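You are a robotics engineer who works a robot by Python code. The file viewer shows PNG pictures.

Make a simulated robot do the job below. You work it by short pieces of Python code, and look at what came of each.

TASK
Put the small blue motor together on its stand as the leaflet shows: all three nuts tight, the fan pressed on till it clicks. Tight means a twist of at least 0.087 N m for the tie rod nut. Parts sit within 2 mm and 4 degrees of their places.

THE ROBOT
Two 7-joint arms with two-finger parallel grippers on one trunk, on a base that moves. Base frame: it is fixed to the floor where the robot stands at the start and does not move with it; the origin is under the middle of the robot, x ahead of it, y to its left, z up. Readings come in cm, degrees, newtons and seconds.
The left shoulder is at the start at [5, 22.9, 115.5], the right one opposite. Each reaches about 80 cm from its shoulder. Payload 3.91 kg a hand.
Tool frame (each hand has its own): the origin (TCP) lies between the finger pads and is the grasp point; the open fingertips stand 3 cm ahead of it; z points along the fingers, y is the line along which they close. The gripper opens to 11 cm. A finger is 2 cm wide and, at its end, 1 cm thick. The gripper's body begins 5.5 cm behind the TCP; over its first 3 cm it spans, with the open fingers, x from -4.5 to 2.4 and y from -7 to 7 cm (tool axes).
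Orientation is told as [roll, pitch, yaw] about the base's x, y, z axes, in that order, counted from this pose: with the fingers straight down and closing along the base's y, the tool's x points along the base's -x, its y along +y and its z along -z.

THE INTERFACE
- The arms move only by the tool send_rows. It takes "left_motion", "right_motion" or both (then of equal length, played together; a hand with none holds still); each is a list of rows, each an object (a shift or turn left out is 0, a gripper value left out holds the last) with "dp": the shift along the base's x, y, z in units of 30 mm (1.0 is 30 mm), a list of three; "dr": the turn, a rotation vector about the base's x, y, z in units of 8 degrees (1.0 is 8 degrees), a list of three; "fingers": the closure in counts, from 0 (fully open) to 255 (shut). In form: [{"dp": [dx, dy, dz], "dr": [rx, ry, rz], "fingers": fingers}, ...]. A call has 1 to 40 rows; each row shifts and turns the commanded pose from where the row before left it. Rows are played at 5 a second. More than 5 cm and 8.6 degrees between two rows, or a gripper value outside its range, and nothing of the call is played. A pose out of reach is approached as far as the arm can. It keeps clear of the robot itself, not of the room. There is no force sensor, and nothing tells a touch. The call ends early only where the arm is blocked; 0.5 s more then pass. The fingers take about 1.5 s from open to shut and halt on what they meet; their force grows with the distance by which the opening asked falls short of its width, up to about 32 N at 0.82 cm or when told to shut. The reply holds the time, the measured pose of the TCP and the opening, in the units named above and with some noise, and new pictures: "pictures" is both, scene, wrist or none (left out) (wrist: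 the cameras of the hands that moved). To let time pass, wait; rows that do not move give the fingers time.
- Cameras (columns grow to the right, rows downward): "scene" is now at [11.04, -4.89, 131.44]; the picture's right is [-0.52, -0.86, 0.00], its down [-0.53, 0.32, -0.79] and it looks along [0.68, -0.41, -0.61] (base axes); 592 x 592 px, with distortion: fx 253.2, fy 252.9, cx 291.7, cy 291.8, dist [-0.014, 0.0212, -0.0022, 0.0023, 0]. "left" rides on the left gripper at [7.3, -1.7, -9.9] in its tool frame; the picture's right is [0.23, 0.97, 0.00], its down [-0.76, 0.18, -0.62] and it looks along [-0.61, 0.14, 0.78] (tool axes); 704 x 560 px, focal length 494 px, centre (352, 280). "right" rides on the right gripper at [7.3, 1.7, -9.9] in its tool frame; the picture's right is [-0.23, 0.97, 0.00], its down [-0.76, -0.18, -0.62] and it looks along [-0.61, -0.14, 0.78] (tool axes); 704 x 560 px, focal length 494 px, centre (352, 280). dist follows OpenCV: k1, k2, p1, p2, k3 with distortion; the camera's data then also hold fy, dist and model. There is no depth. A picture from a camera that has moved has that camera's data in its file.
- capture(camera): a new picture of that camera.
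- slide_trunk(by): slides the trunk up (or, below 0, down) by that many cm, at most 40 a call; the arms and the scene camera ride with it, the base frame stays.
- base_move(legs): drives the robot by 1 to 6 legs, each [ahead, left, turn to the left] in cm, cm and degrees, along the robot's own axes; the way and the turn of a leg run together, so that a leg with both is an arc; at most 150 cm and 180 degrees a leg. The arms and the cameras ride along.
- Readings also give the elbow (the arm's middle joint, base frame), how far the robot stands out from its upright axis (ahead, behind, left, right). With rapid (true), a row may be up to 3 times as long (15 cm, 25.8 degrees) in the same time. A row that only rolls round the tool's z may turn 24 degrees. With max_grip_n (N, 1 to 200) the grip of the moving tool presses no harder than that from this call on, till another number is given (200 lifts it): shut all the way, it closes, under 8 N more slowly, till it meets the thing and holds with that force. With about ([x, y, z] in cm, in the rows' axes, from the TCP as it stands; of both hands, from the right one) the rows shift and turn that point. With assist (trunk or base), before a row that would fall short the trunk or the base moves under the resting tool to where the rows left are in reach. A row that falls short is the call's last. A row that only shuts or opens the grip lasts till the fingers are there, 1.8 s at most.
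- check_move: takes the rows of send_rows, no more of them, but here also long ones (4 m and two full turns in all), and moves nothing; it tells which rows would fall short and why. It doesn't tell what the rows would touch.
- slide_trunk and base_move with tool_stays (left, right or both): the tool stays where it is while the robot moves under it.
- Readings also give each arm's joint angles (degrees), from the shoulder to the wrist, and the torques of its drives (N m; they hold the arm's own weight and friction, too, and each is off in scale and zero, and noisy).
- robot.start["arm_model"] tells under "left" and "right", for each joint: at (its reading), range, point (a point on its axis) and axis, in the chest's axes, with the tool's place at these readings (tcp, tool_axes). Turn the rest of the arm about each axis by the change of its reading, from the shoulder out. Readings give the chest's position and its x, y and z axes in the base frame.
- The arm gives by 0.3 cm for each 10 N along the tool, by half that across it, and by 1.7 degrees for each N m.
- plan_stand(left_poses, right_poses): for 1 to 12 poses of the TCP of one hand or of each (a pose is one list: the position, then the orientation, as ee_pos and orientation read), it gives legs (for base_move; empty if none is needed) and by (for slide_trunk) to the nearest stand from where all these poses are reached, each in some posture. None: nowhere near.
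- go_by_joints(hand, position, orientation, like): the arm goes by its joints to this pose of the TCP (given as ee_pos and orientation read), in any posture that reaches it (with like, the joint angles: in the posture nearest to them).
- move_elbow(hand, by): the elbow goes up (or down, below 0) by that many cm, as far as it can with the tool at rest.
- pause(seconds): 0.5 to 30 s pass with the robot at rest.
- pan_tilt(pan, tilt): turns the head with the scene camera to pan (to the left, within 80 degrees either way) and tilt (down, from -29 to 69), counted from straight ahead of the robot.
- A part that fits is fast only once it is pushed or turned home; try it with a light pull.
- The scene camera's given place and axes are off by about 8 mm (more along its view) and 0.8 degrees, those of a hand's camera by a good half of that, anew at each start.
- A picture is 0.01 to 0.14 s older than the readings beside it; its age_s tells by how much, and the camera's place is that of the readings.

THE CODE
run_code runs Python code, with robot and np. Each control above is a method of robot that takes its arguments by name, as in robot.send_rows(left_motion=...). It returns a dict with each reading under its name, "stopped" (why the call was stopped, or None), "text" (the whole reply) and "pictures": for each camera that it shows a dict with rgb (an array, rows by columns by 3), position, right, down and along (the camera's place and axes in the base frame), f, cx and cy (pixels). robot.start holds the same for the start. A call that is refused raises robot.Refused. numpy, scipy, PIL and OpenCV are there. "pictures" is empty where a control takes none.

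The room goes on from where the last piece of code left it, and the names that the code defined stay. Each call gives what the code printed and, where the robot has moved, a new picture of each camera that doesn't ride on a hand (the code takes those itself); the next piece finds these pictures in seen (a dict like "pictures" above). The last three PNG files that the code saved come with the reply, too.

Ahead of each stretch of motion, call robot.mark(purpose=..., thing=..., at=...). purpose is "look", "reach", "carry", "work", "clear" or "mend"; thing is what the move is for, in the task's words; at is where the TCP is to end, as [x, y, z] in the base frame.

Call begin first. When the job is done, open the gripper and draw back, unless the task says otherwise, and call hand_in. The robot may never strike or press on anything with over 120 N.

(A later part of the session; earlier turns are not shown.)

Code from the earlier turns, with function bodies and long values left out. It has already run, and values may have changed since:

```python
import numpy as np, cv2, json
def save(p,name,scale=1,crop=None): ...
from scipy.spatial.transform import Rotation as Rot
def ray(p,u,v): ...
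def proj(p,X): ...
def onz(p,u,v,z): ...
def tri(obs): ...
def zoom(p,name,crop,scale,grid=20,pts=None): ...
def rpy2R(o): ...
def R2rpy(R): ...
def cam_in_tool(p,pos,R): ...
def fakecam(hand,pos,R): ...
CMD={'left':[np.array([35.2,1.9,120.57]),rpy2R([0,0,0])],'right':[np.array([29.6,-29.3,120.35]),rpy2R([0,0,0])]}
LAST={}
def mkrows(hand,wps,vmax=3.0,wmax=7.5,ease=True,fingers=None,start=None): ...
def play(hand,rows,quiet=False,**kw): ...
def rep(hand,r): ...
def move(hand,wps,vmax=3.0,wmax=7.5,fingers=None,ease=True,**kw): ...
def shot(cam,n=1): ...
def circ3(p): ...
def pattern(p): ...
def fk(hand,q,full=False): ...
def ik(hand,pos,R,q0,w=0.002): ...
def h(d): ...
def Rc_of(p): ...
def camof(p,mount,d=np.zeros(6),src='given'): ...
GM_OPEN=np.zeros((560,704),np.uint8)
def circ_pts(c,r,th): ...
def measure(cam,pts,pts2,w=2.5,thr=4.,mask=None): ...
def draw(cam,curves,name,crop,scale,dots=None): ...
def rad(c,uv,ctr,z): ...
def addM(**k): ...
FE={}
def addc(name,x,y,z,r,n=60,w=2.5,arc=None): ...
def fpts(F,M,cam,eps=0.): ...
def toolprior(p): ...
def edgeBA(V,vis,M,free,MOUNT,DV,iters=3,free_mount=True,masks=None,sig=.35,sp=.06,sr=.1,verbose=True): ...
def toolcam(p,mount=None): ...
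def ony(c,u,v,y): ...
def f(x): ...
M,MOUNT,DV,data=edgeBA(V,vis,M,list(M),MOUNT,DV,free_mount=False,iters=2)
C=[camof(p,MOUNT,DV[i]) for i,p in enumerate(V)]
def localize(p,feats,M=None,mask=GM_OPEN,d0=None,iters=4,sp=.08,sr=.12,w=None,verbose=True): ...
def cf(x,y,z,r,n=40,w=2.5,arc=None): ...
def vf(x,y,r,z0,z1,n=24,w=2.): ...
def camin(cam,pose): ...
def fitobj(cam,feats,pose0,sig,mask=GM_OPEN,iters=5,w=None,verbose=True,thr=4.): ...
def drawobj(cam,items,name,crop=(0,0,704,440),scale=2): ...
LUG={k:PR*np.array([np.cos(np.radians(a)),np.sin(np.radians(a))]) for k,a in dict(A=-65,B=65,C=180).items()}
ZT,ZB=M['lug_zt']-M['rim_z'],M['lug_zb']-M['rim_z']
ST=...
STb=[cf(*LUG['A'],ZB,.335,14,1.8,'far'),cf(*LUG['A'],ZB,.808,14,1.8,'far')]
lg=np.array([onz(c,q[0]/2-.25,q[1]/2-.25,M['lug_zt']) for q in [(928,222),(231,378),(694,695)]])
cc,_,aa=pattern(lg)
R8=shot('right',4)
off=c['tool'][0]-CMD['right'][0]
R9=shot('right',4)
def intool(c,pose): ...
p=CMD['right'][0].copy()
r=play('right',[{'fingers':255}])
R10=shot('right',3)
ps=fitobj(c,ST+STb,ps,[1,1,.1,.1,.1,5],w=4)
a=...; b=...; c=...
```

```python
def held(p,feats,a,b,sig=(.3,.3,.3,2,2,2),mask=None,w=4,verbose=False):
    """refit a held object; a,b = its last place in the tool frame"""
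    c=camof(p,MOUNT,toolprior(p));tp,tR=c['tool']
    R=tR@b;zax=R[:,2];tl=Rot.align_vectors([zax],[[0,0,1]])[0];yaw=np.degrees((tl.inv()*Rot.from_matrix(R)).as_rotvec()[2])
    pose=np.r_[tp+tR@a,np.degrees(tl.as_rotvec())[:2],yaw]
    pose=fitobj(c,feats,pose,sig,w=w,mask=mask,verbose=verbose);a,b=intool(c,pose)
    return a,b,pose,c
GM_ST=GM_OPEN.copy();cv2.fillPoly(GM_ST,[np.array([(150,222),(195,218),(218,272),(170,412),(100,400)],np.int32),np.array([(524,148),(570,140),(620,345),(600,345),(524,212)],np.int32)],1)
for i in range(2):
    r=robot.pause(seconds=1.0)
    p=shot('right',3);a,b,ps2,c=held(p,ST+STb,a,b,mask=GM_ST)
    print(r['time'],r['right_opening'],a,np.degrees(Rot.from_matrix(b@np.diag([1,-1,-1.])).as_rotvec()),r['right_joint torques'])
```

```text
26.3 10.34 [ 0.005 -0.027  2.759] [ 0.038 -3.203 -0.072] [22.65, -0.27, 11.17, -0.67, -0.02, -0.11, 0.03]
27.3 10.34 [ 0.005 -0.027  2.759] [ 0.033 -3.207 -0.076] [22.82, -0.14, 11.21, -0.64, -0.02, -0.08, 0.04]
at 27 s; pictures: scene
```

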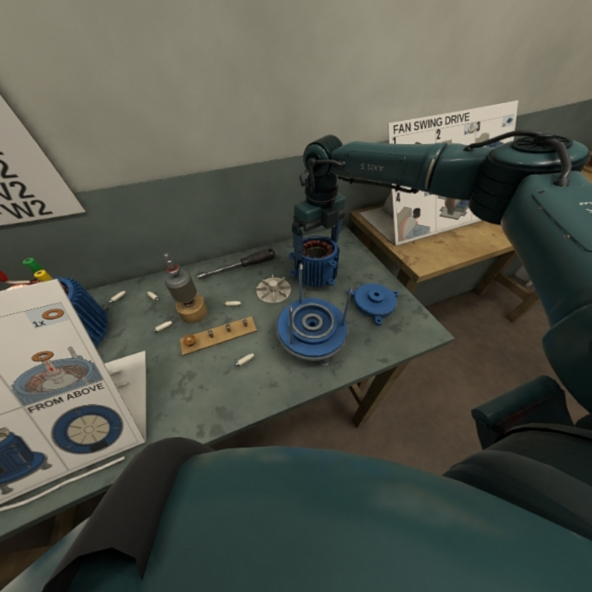

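```python
def mkrows(hand,wps,vmax=3.0,wmax=7.5,ease=True,fingers=None,start=None):
    """wps: list of (pos,R[,fingers]); one flowing path; ease = number of ramp rows at each end"""
    p,R=start if start is not None else CMD[hand]
    P_=[np.array(p,float)];R_=[R];F_=[None];L=[0]
    for w in wps:
        q=np.array(w[0],float);Q=w[1] if w[1] is not None else R_[-1]
        a=np.degrees(Rot.from_matrix(Q@R_[-1].T).magnitude())
        L.append(L[-1]+max(np.linalg.norm(q-P_[-1])/vmax,a/wmax,1e-6))
        P_.append(q);R_.append(Q);F_.append(w[2] if len(w)>2 else None)
    T=L[-1];k=int(ease)
    if k and T>1.5:
        n=int(np.ceil(T+k));i=np.arange(n);wt=np.minimum(1,np.minimum(i+1,n-i)/(k+1))
        while T/wt.sum()>1.0001: n+=1;i=np.arange(n);wt=np.minimum(1,np.minimum(i+1,n-i)/(k+1))
    else:
        n=max(1,int(np.ceil(T-1e-6)));wt=np.ones(n)
    s=np.cumsum(wt)/wt.sum()*T
    rows=[];pp,RR=P_[0],R_[0]
    for x in s:
        i=min(max(np.searchsorted(L,x-1e-9),1),len(L)-1);u=(x-L[i-1])/(L[i]-L[i-1])
        q=P_[i-1]+(P_[i]-P_[i-1])*u
        Q=Rot.from_rotvec(Rot.from_matrix(R_[i]@R_[i-1].T).as_rotvec()*u).as_matrix()@R_[i-1]
        row={'dp':((q-pp)/3).tolist(),'dr':(np.degrees(Rot.from_matrix(Q@RR.T).as_rotvec())/8).tolist()}
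        f=F_[i] if F_[i] is not None else fingers
        if f is not None: row['fingers']=float(f)
        rows.append(row);pp,RR=q,Q
    return rows
Y=lambda yaw:rpy2R([0,0,yaw])
B=np.array([M['bx'],M['by']])
wps=[([70.3,-44.2,96.5],Y(-178)),([69,-43,104],Y(-140)),([66.5,-41,109.8],Y(-100)),([60,-35,110],Y(-48)),([B[0],B[1],109.8],Y(-14.8))]
rows=mkrows('right',wps,vmax=1.8,wmax=6,ease=3);print(len(rows),robot.check_move(right_motion=rows)['text'])
robot.mark(purpose="carry", thing="stator housing", at=[55.57,-30.85,97.3])
play('right',rows)
R12=shot('right',4);a,b,ps2,c=held(R12,ST+STb,a,b,mask=GM_ST,verbose=True)
print(a,np.degrees(Rot.from_matrix(b@np.diag([1,-1,-1.])).as_rotvec()))
cur=[fpts(FE[n],M,c) for n in ['boss_o','boss_i','rodA','rodB','rodtA','rodtB','hb_o','hb_i','hl1','hl2','hl3','fh','fd']]
draw(c,cur,'a.png',(0,0,704,440),2)
```

```text
33 every row is in reach
t 34.6 cmd [ 55.576 -30.845 109.8  ] [  0.    0.  -14.8] | meas [55.57, -30.81, 109.76] [0.0, -0.1, -15.0] open 10.34 
   q [104.0, 48.9, -80.9, 113.3, -73.5, 104.0, -112.2] tau [16.3, -0.53, 10.85, -2.57, 0.05, 0.03, 0.04] elb [36.44, -52.57, 121.12] chest [22.34, -2.7, 115.41]
fit n 204 med 0.275 pose [ 55.467 -30.94  106.965  -0.932  -4.034 165.189] sd [0.003 0.004 0.006 0.076 0.061 0.05 ]
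[ 0.01  -0.029  2.783] [-0.049 -4.037 -0.11 ]
at 35 s; pictures: scene, a.png
```

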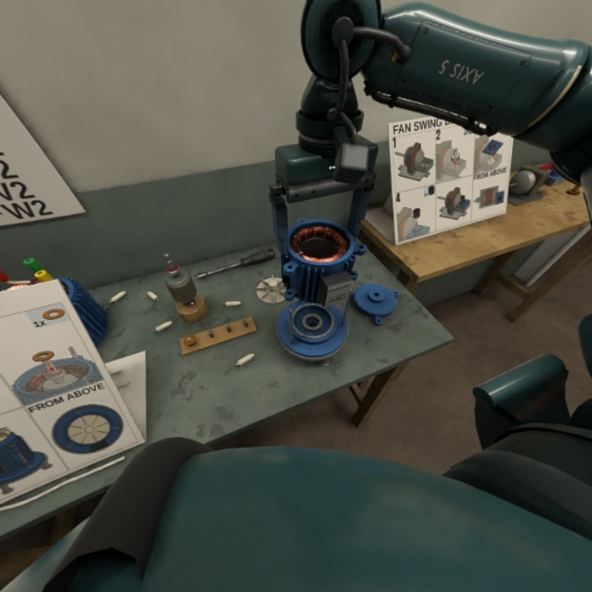

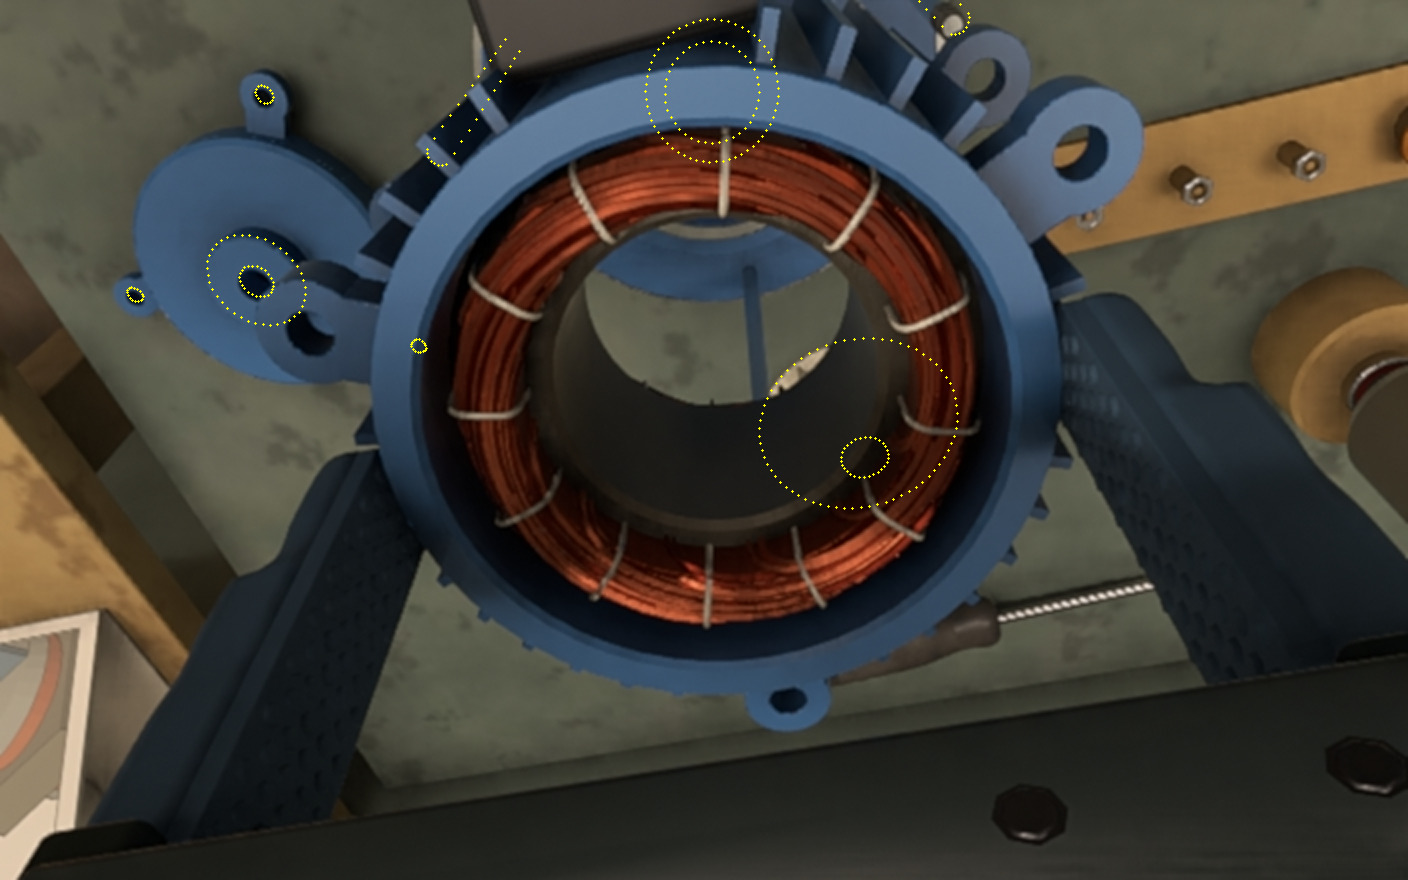

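```python
MK=GM_ST.copy()
cv2.fillPoly(MK,[np.array([(232,0),(452,0),(464,22),(490,12),(518,20),(520,40),(560,35),(575,70),(560,102),(528,120),(545,140),(540,260),(420,370),(230,340),(175,200),(125,185),(124,135),(176,125),(184,95),(205,65)],np.int32)],1)
cv2.fillPoly(MK,[np.array([(298,135),(320,119),(355,109),(395,116),(420,138),(415,165),(385,192),(355,198),(320,185),(300,160)],np.int32)],0)
FE['rodC_low']=dict(kind='v',k=('rodCx','rodCy','rod_r'),z=(85.6,91.),n=30,w=2.)
addc('rodtA_all','rodAx','rodAy','rod_z','rod_r',12,1.8,'far')
def rel(p,a,b,w=3,name='a.png'):
    a,b,_,_=held(p,ST+STb,a,b,mask=GM_ST)
    c=localize(p,['hb_i','hl1','hl3','hb_o','rodC_low','rodtA_all','rodA','ring_o'],mask=MK,w=w)
    tp,tR=c['tool'];o=tp+tR@a;R=tR@b
    for k in 'ABC':
        lo=o+R@np.r_[LUG[k],ZB-1.0];hi=o+R@np.r_[LUG[k],ZT-1.0]
        rod=np.array([M['rod'+k+'x'],M['rod'+k+'y'],M['rod_z']]);print(k,'low lug - rod tip',lo-rod,' top lug - rod tip',hi-rod)
    print('in tool',a,np.degrees(Rot.from_matrix(b@np.diag([1,-1,-1.])).as_rotvec()),'axis',R[:,2])
    cur=[fpts(FE[n],M,c) for n in ['rodA','rodtA','rodC_low','ring_o','hb_o','hb_i','hl1','hl3']]
    draw(c,cur,name,(40,0,600,220),2.5)
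    return a,b,c,o,R
a,b,c,o,R=rel(R12,a,b)
draw(c,[fpts(FE[n],M,c) for n in ['rodA','rodtA']],'b.png',(430,0,590,110),8)
```

```text
loc n 118 med 0.233 tool [ 55.507 -30.811 109.748] [  0.085   0.038 -15.023] true-cmd [-0.069  0.034 -0.052]
A low lug - rod tip [ 0.473 -0.106  2.145]  top lug - rod tip [ 0.066 -0.012  8.121]
B low lug - rod tip [ 0.452 -0.107  2.118]  top lug - rod tip [ 0.045 -0.012  8.095]
C low lug - rod tip [ 0.442 -0.129  2.764]  top lug - rod tip [ 0.034 -0.034  8.741]
in tool [ 0.01  -0.029  2.783] [-0.05  -4.038 -0.111] axis [-0.068  0.016  0.998]
at 35 s; pictures: a.png, b.png
```

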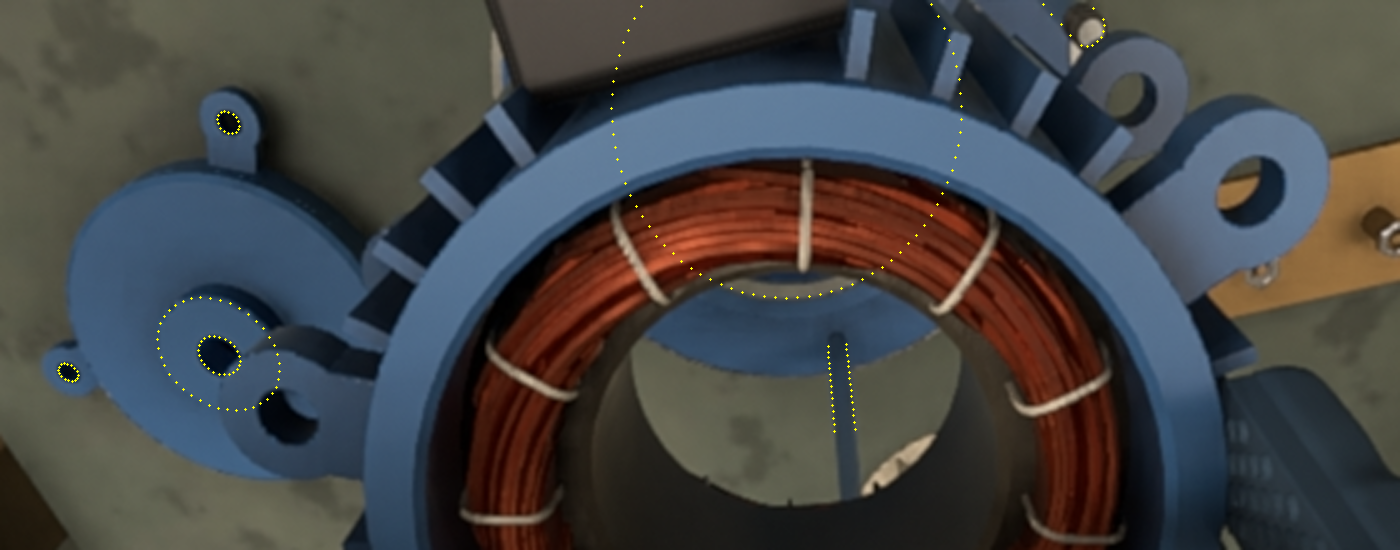

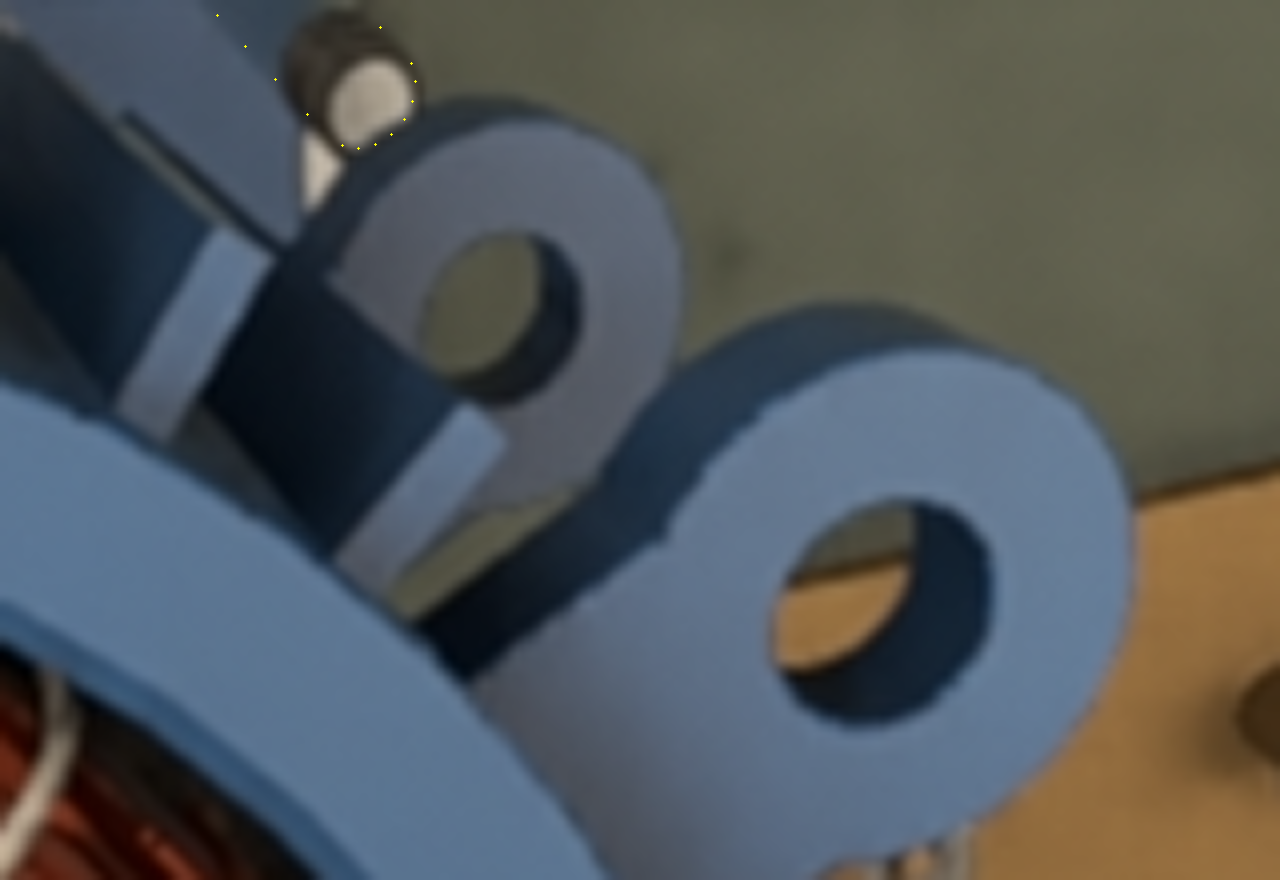

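```python
p=CMD['right'][0].copy()
move('right',[(p+[-.44,.11,-1.0],None),(p+[-.44,.11,-1.7],None)],vmax=.5,ease=1)
R13=shot('right',4)
a,b,c,o,R=rel(R13,a,b)
draw(c,[fpts(FE[n],M,c) for n in ['rodA','rodtA']],'b.png',(430,0,590,110),8)
```

```text
t 35.9 cmd [ 55.136 -30.735 108.1  ] [  0.    0.  -14.8] | meas [55.02, -30.79, 108.06] [0.0, -0.1, -15.1] open 10.34 
   q [102.2, 50.1, -81.6, 115.9, -75.1, 102.3, -111.4] tau [15.4, -0.98, 10.73, -2.4, 0.03, -0.03, 0.04] elb [36.05, -53.06, 120.1] chest [22.34, -2.7, 115.41]
loc n 112 med 0.171 tool [ 54.961 -30.732 108.03 ] [  0.109  -0.014 -15.053] true-cmd [-0.175  0.003 -0.07 ]
A low lug - rod tip [-0.057 -0.026  0.427]  top lug - rod tip [-0.472  0.068  6.403]
B low lug - rod tip [-0.084 -0.025  0.395]  top lug - rod tip [-0.499  0.069  6.371]
C low lug - rod tip [-0.094 -0.052  1.054]  top lug - rod tip [-0.508  0.042  7.03 ]
in tool [ 0.011 -0.029  2.784] [-0.051 -4.05  -0.11 ] axis [-0.069  0.016  0.997]
at 36 s; pictures: scene, a.png, b.png
```

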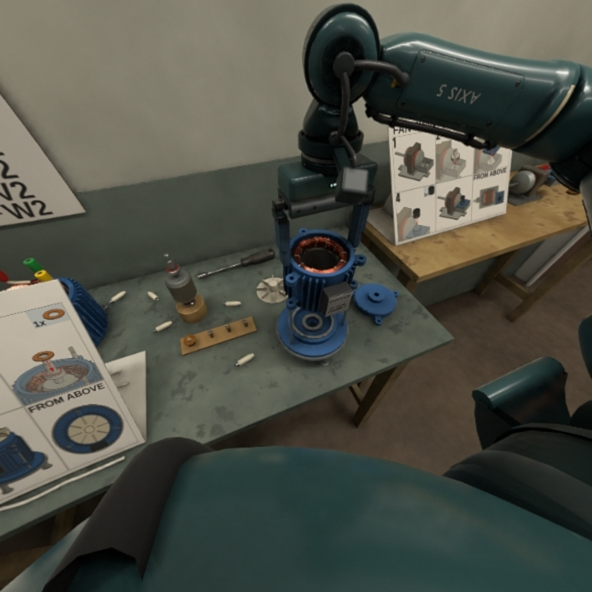

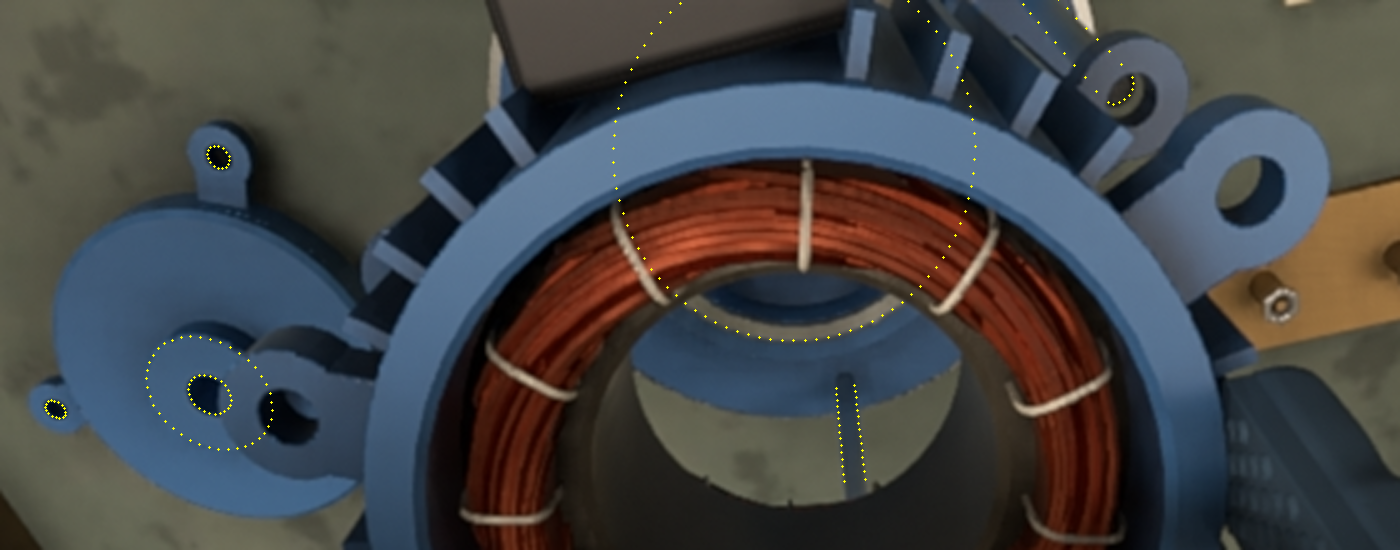

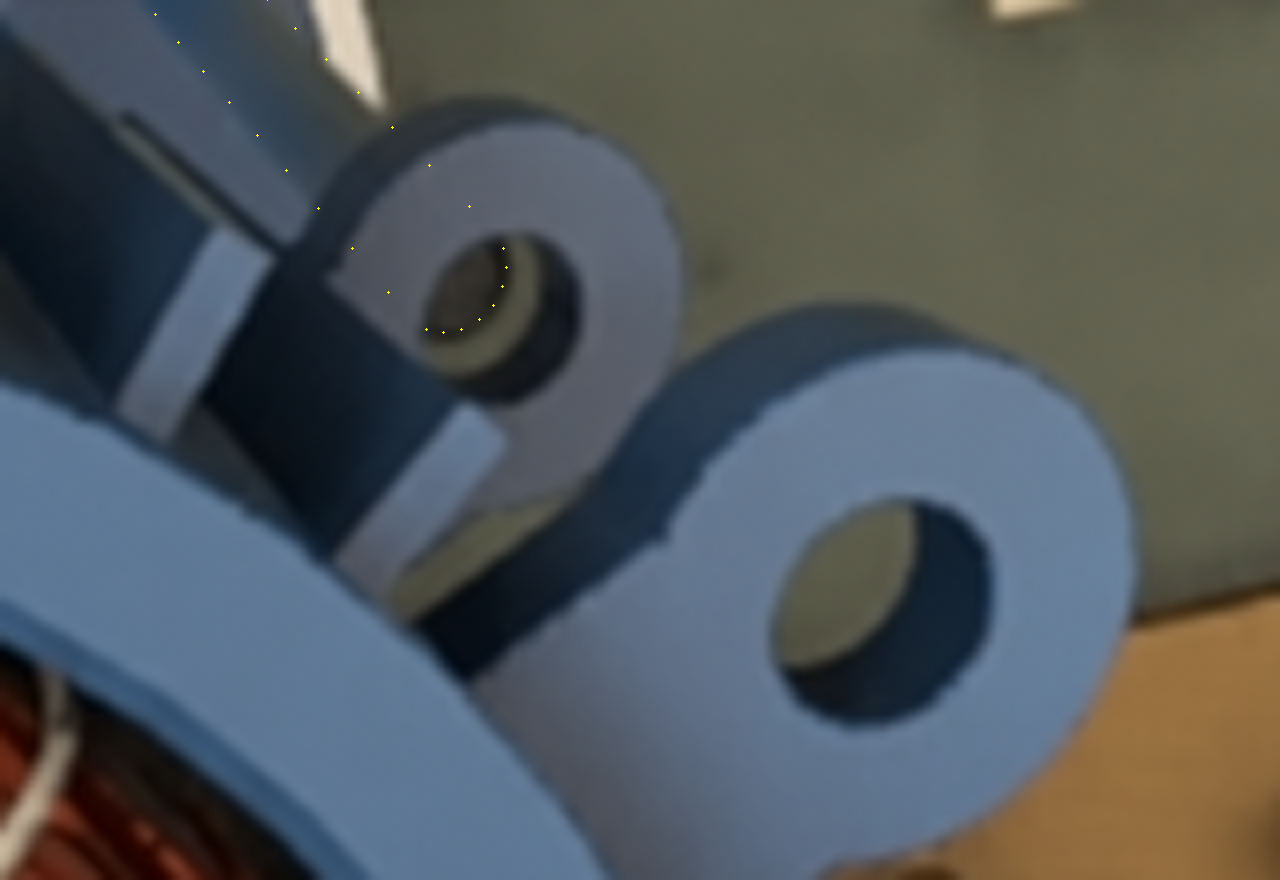

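```python
p=CMD['right'][0].copy()
move('right',[(p+[.08,.03,-.25],None),(p+[.09,.03,-2.1],None)],vmax=.35,ease=1)
R14=shot('right',4)
cv2.circle(MK,(492,37),12,0,-1)
a,b,c,o,R=rel(R14,a,b)
draw(c,[fpts(FE[n],M,c) for n in ['rodA','rodtA']],'b.png',(430,0,590,110),8)
```

```text
t 37.9 cmd [ 55.226 -30.705 106.   ] [  0.    0.  -14.8] | meas [55.16, -30.87, 105.89] [0.0, -0.1, -15.1] open 10.34 
   q [99.6, 50.6, -82.8, 117.1, -78.0, 100.0, -111.4] tau [15.45, -0.3, 10.89, -1.81, 0.03, -0.03, -0.04] elb [36.04, -53.06, 119.32] chest [22.37, -2.69, 115.56]
loc n 127 med 0.222 tool [ 55.124 -30.683 105.886] [  0.05   -0.055 -15.044] true-cmd [-0.101  0.022 -0.114]
A low lug - rod tip [ 0.087  0.01  -1.725]  top lug - rod tip [-0.313  0.112  4.252]
B low lug - rod tip [ 0.061  0.011 -1.734]  top lug - rod tip [-0.339  0.113  4.243]
C low lug - rod tip [ 0.053 -0.014 -1.105]  top lug - rod tip [-0.347  0.087  4.872]
in tool [ 0.011 -0.028  2.783] [ 0.    -3.894 -0.106] axis [-0.067  0.017  0.998]
at 38 s; pictures: scene, a.png, b.png
```

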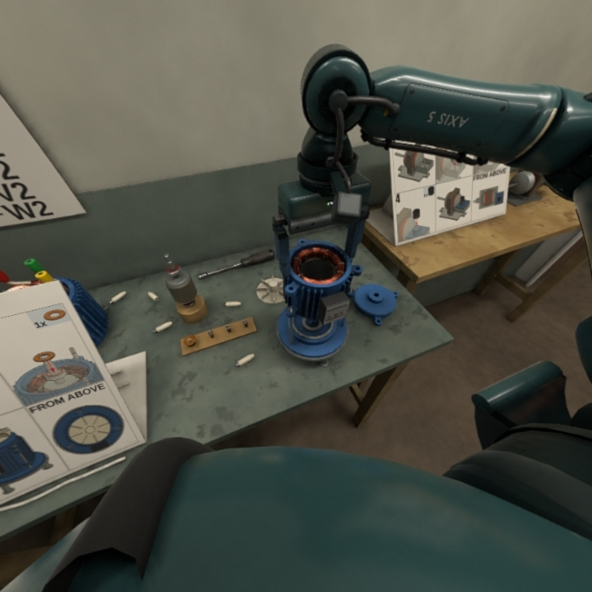

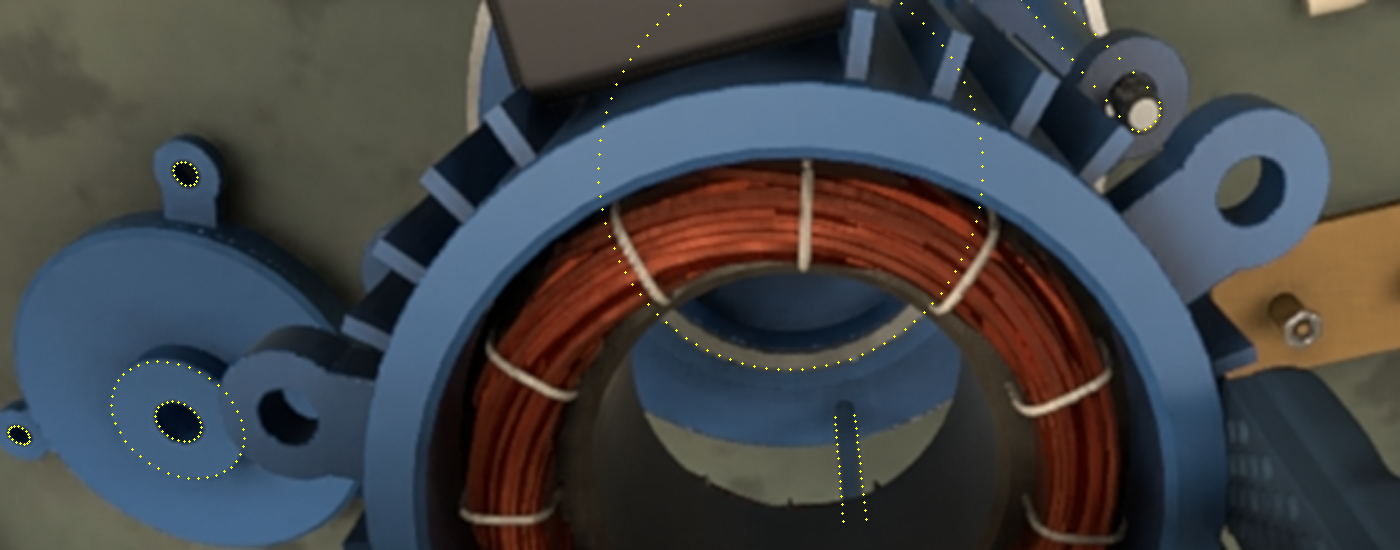

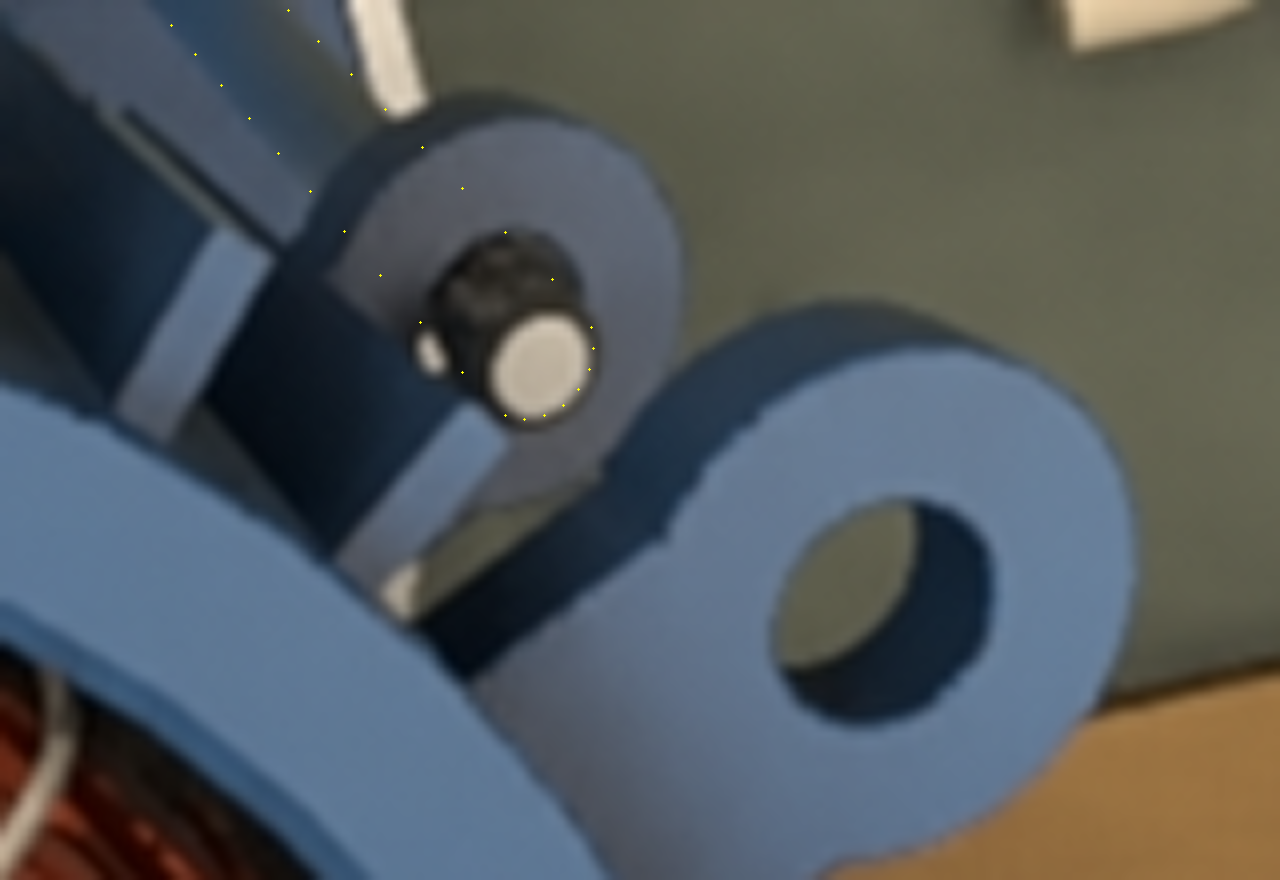

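```python
p=CMD['right'][0].copy();d=B-o[:2];print(d)
move('right',[(p+[d[0],d[1],-2.6],Y(-14.65)),(p+[d[0],d[1],-3.9],None)],vmax=.55,ease=1)
R15=shot('right',4)
b0=b.copy();b=np.diag([1,-1,-1.])@Rot.from_euler('y',.7,degrees=True).as_matrix()
STb_=STb;STb=[cf(*LUG['A'],ZB,.808,14,1.8,'far')]
cv2.fillPoly(MK,[np.array([(440,0),(530,0),(530,40),(440,40)],np.int32)],1)
a,b,c,o,R=rel(R15,a,b)
drawobj(c,[(ST+STb,held(R15,ST+STb,a,b,mask=GM_ST)[2])],'c.png')
draw(c,[fpts(FE[n],M,c) for n in ['rodA','rodtA']],'b.png',(440,0,600,110),8)
```

```text
[ 0.466 -0.139]
t 40.0 cmd [ 55.691 -30.844 102.1  ] [  0.     0.   -14.65] | meas [55.7, -30.82, 102.1] [0.1, 0.2, -14.9] open 10.34 
   q [96.8, 51.1, -86.5, 117.6, -81.9, 95.7, -112.5] tau [15.51, 0.32, 11.08, -1.24, -0.26, -0.1, 0.02] elb [36.03, -53.21, 117.89] chest [22.34, -2.72, 115.12]
loc n 112 med 0.35 tool [ 55.521 -30.847 101.993] [  0.173   0.12  -14.829] true-cmd [-0.17  -0.003 -0.107]
A low lug - rod tip [ 0.043 -0.024 -5.505]  top lug - rod tip [-0.043 -0.019  0.485]
B low lug - rod tip [ 0.063 -0.035 -5.539]  top lug - rod tip [-0.023 -0.03   0.451]
C low lug - rod tip [ 0.061 -0.024 -5.395]  top lug - rod tip [-0.024 -0.019  0.595]
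in tool [-0.004 -0.028  2.813] [ 0.003 -0.924 -0.127] axis [-0.014  0.001  1.   ]
at 40 s; pictures: scene, a.png, c.png, b.png
```

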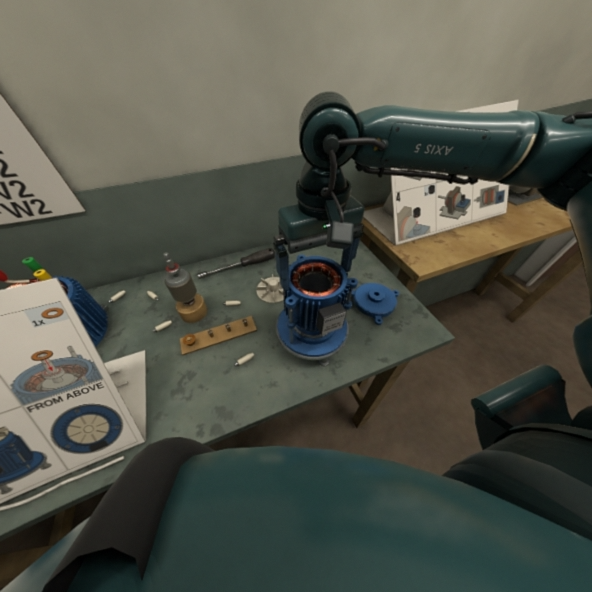

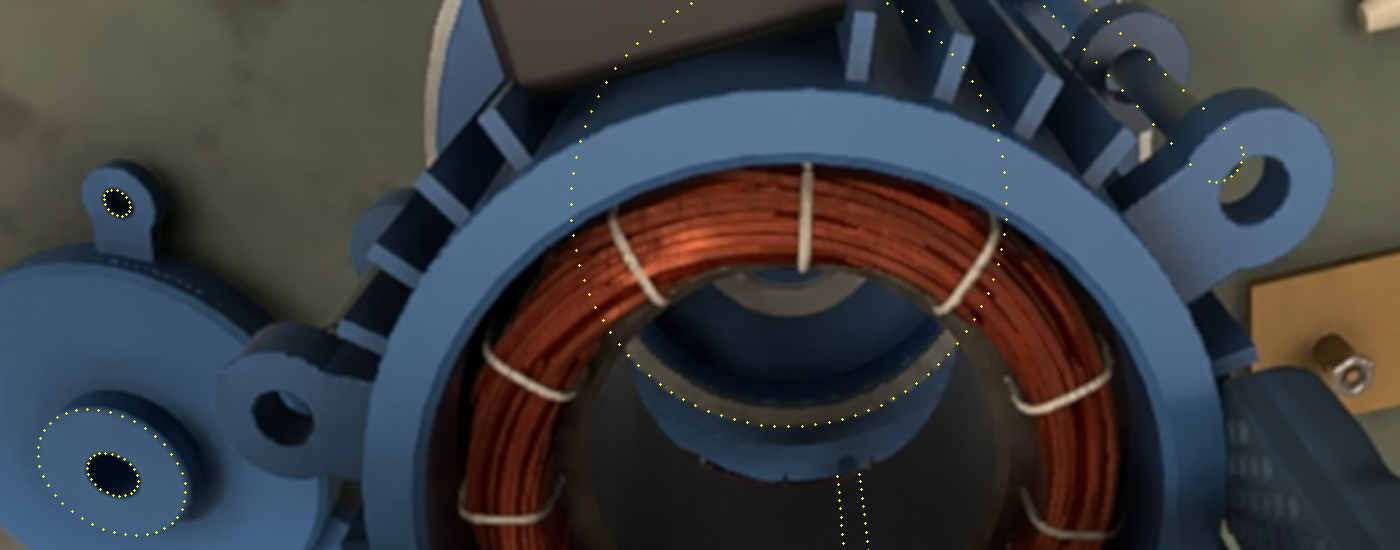

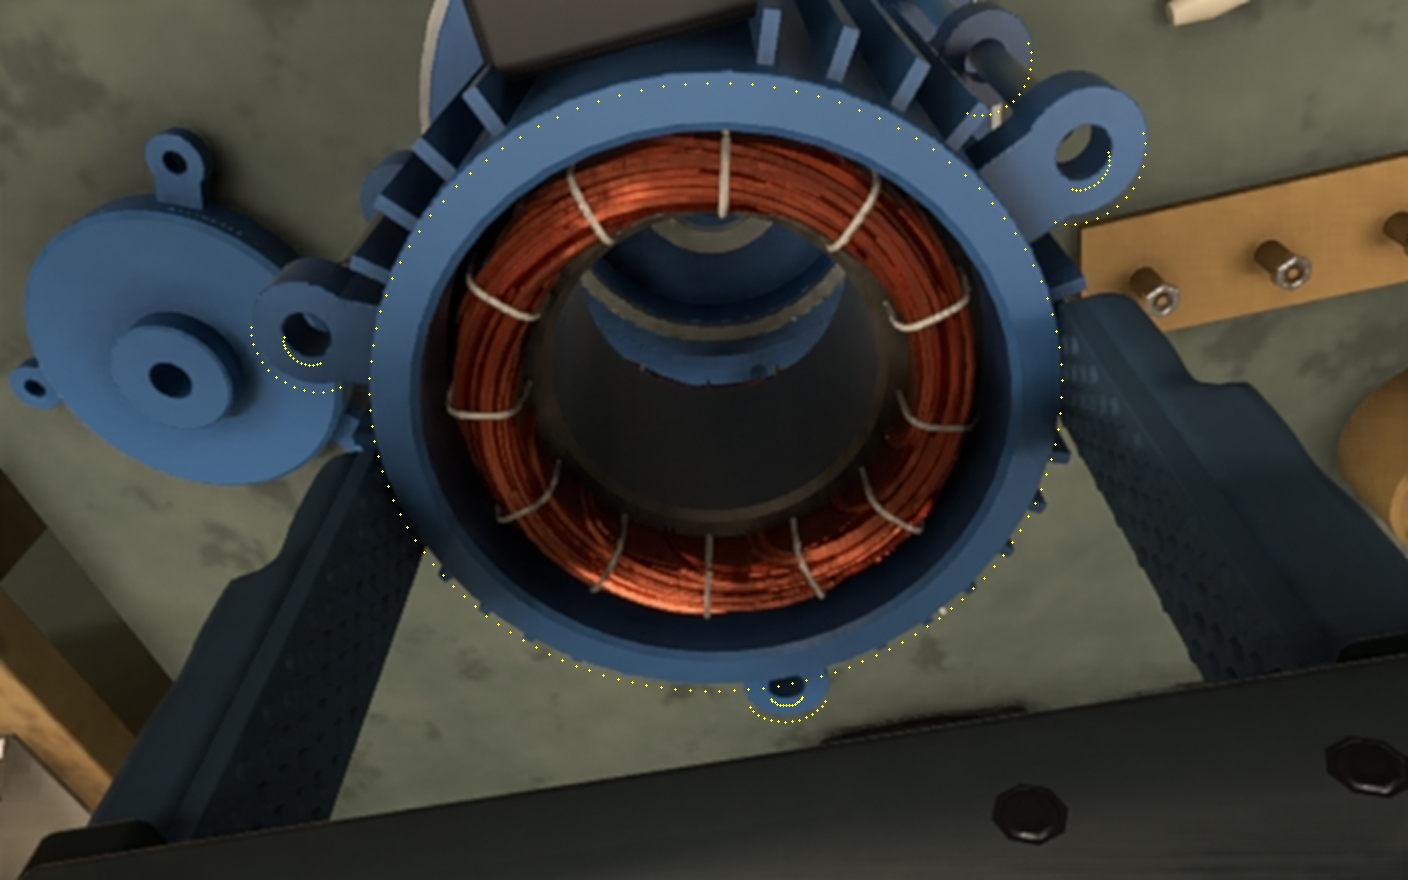

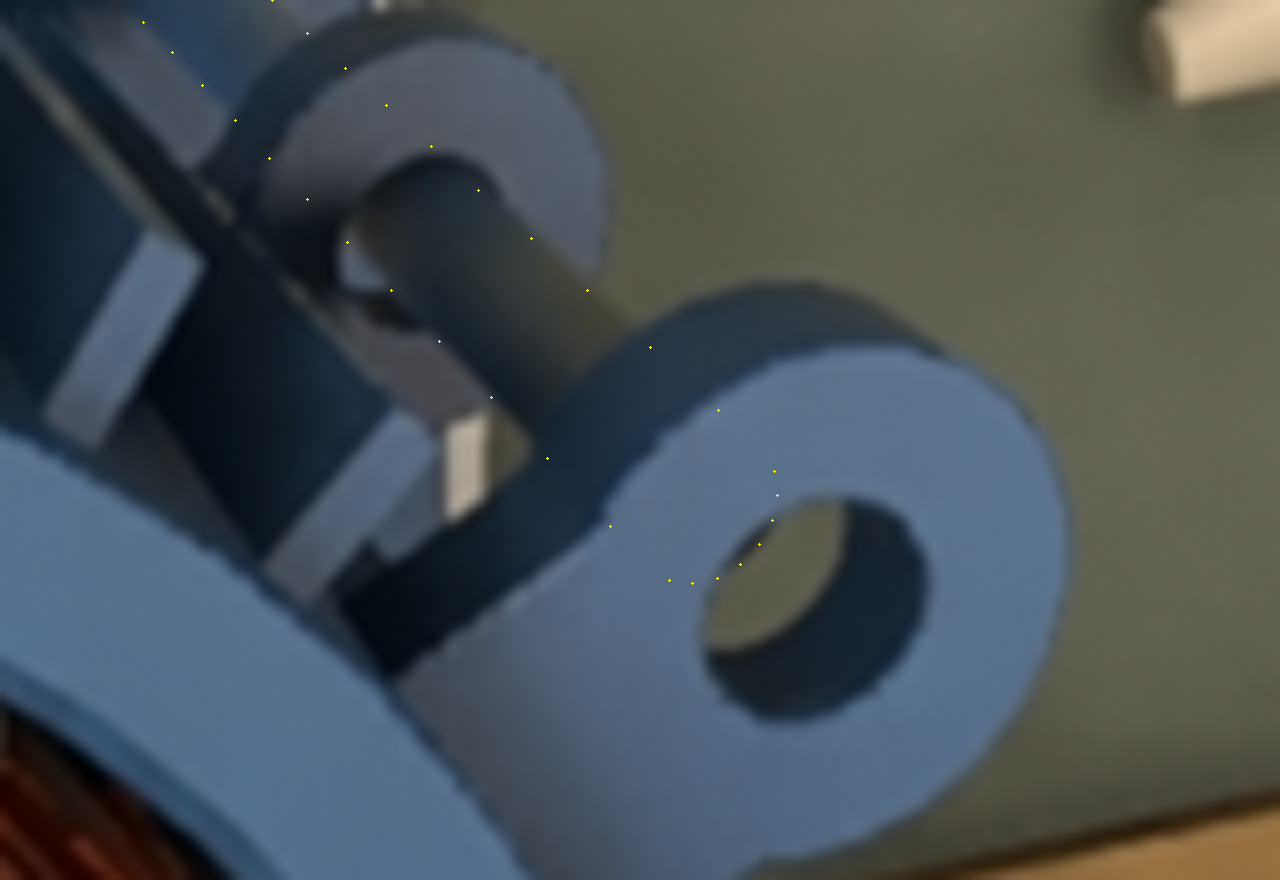

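```python
for a0 in ([0,-.03,3.0],[.15,-.03,2.8]):
    a_,b_,pp,_=held(R15,ST+STb,np.array(a0),b,mask=GM_ST,w=6,verbose=True);print(a_,np.degrees(Rot.from_matrix(b_@np.diag([1,-1,-1.])).as_rotvec()))
a,b,c,o,R=rel(R15,a_,b_)
a_,b_,pp,c_=held(R15,ST+STb,a,b,mask=GM_ST)
drawobj(c_,[(ST+STb,pp)],'c.png')
```

```text
fit n 176 med 0.221 pose [ 55.611 -30.916  99.264  -0.046  -0.904 165.279] sd [0.004 0.004 0.006 0.076 0.066 0.049]
[-0.004 -0.028  2.813] [ 0.003 -0.925 -0.127]
fit n 176 med 0.219 pose [ 55.611 -30.916  99.264  -0.046  -0.903 165.28 ] sd [0.004 0.004 0.006 0.076 0.066 0.049]
[-0.004 -0.028  2.813] [ 0.003 -0.924 -0.128]
loc n 112 med 0.35 tool [ 55.521 -30.847 101.993] [  0.173   0.12  -14.829] true-cmd [-0.17  -0.003 -0.107]
A low lug - rod tip [ 0.043 -0.024 -5.505]  top lug - rod tip [-0.043 -0.019  0.485]
B low lug - rod tip [ 0.063 -0.035 -5.54 ]  top lug - rod tip [-0.023 -0.031  0.451]
C low lug - rod tip [ 0.062 -0.024 -5.395]  top lug - rod tip [-0.024 -0.019  0.595]
in tool [-0.004 -0.028  2.813] [ 0.003 -0.924 -0.128] axis [-0.014  0.001  1.   ]
at 40 s; pictures: a.png, c.png
```

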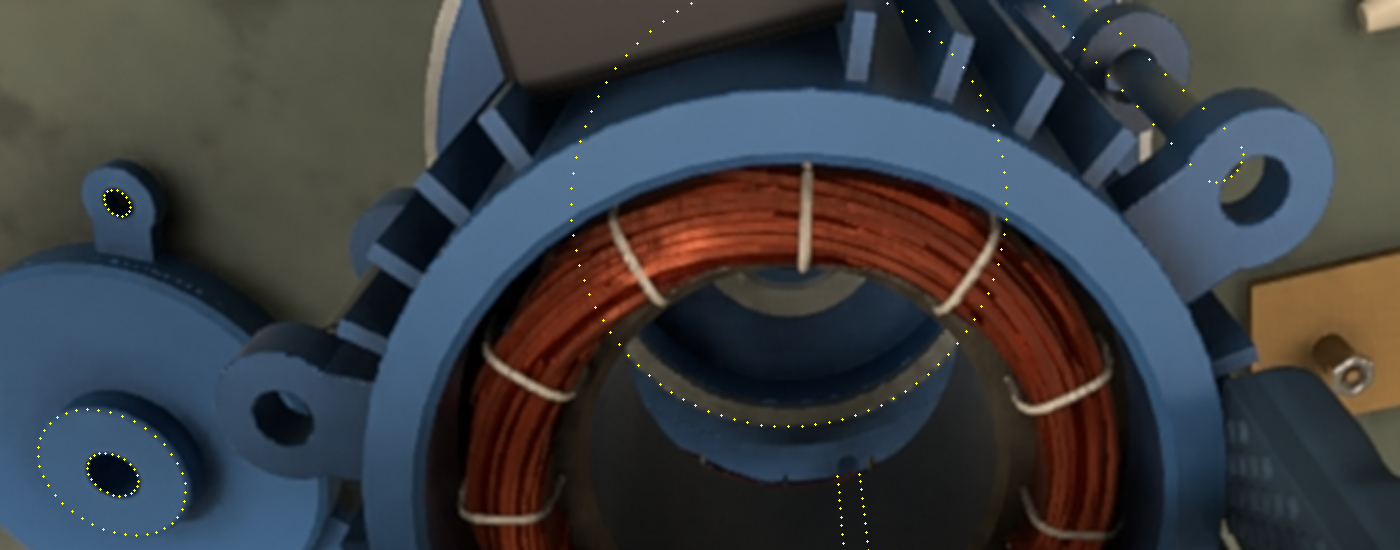

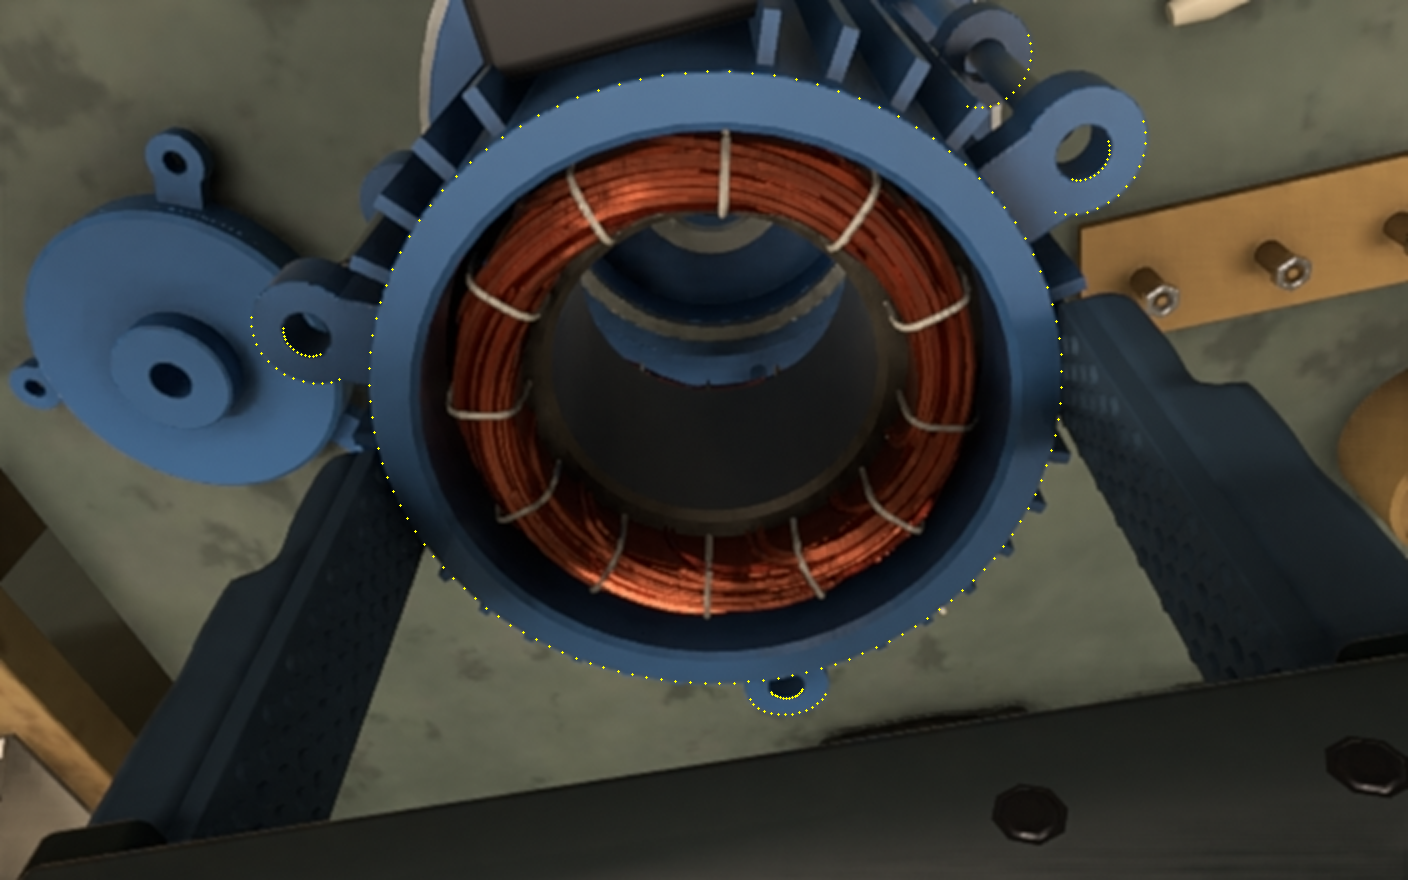

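```python
pz=fitobj(C[3],[cf(0,0,0,5.18,60,3,'near')],[B[0],B[1],86.0,0,0,0],[.001,.001,1,.001,.001,.001]);print('shoulder z',pz[2])
p=CMD['right'][0].copy()
move('right',[(p+[.03,.02,-.4],None),(p+[.03,.02,-3.1],None)],vmax=.5,ease=1)
R16=shot('right',2);a,b,pp,c_=held(R16,ST,a,b,mask=GM_ST,verbose=True);print(a)
if a[2]>2.72 and LAST['r']['right_joint torques'][0]>12:
    move('right',[(p+[.03,.02,-4.45],None)],vmax=.35,ease=1)
    R17=shot('right',3);a,b,pp,c_=held(R17,ST,a,b,mask=GM_ST,verbose=True);print(a)
    drawobj(c_,[(ST,pp)],'c.png')
```

```text
fit n 60 med 0.33 pose [ 55.575 -30.845  86.751  -0.      0.     -0.   ] sd [0.001 0.001 0.025 0.001 0.001 0.001]
shoulder z 86.75143738006206
t 42.1 cmd [ 55.721 -30.824  99.   ] [  0.     0.   -14.65] | meas [55.82, -30.84, 99.12] [0.1, 0.1, -15.0] open 10.34 
   q [93.4, 51.2, -88.3, 118.4, -86.0, 92.9, -112.1] tau [15.62, -0.56, 11.07, -0.49, -0.15, -0.2, 0.07] elb [36.1, -53.36, 116.5] chest [22.34, -2.74, 115.12]
fit n 150 med 0.274 pose [ 55.62  -30.865  96.098  -0.124  -0.603 165.318] sd [0.004 0.005 0.009 0.113 0.089 0.069]
[-0.005 -0.028  2.83 ]
t 43.1 cmd [ 55.721 -30.824  97.65 ] [  0.     0.   -14.65] | meas [55.83, -30.88, 98.17] [0.1, -0.1, -15.0] open 10.34 
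   q [92.3, 51.4, -88.8, 118.4, -87.5, 91.9, -112.4] tau [11.34, -0.31, 8.03, 0.28, 0.18, -0.53, 0.04] elb [36.02, -53.62, 115.97] chest [22.3, -2.69, 115.14]
fit n 145 med 0.303 pose [ 55.692 -30.921  94.999   0.095   0.279 165.249] sd [0.004 0.004 0.009 0.107 0.093 0.076]
[-0.003 -0.03   2.823]
at 43 s; pictures: scene, c.png
```

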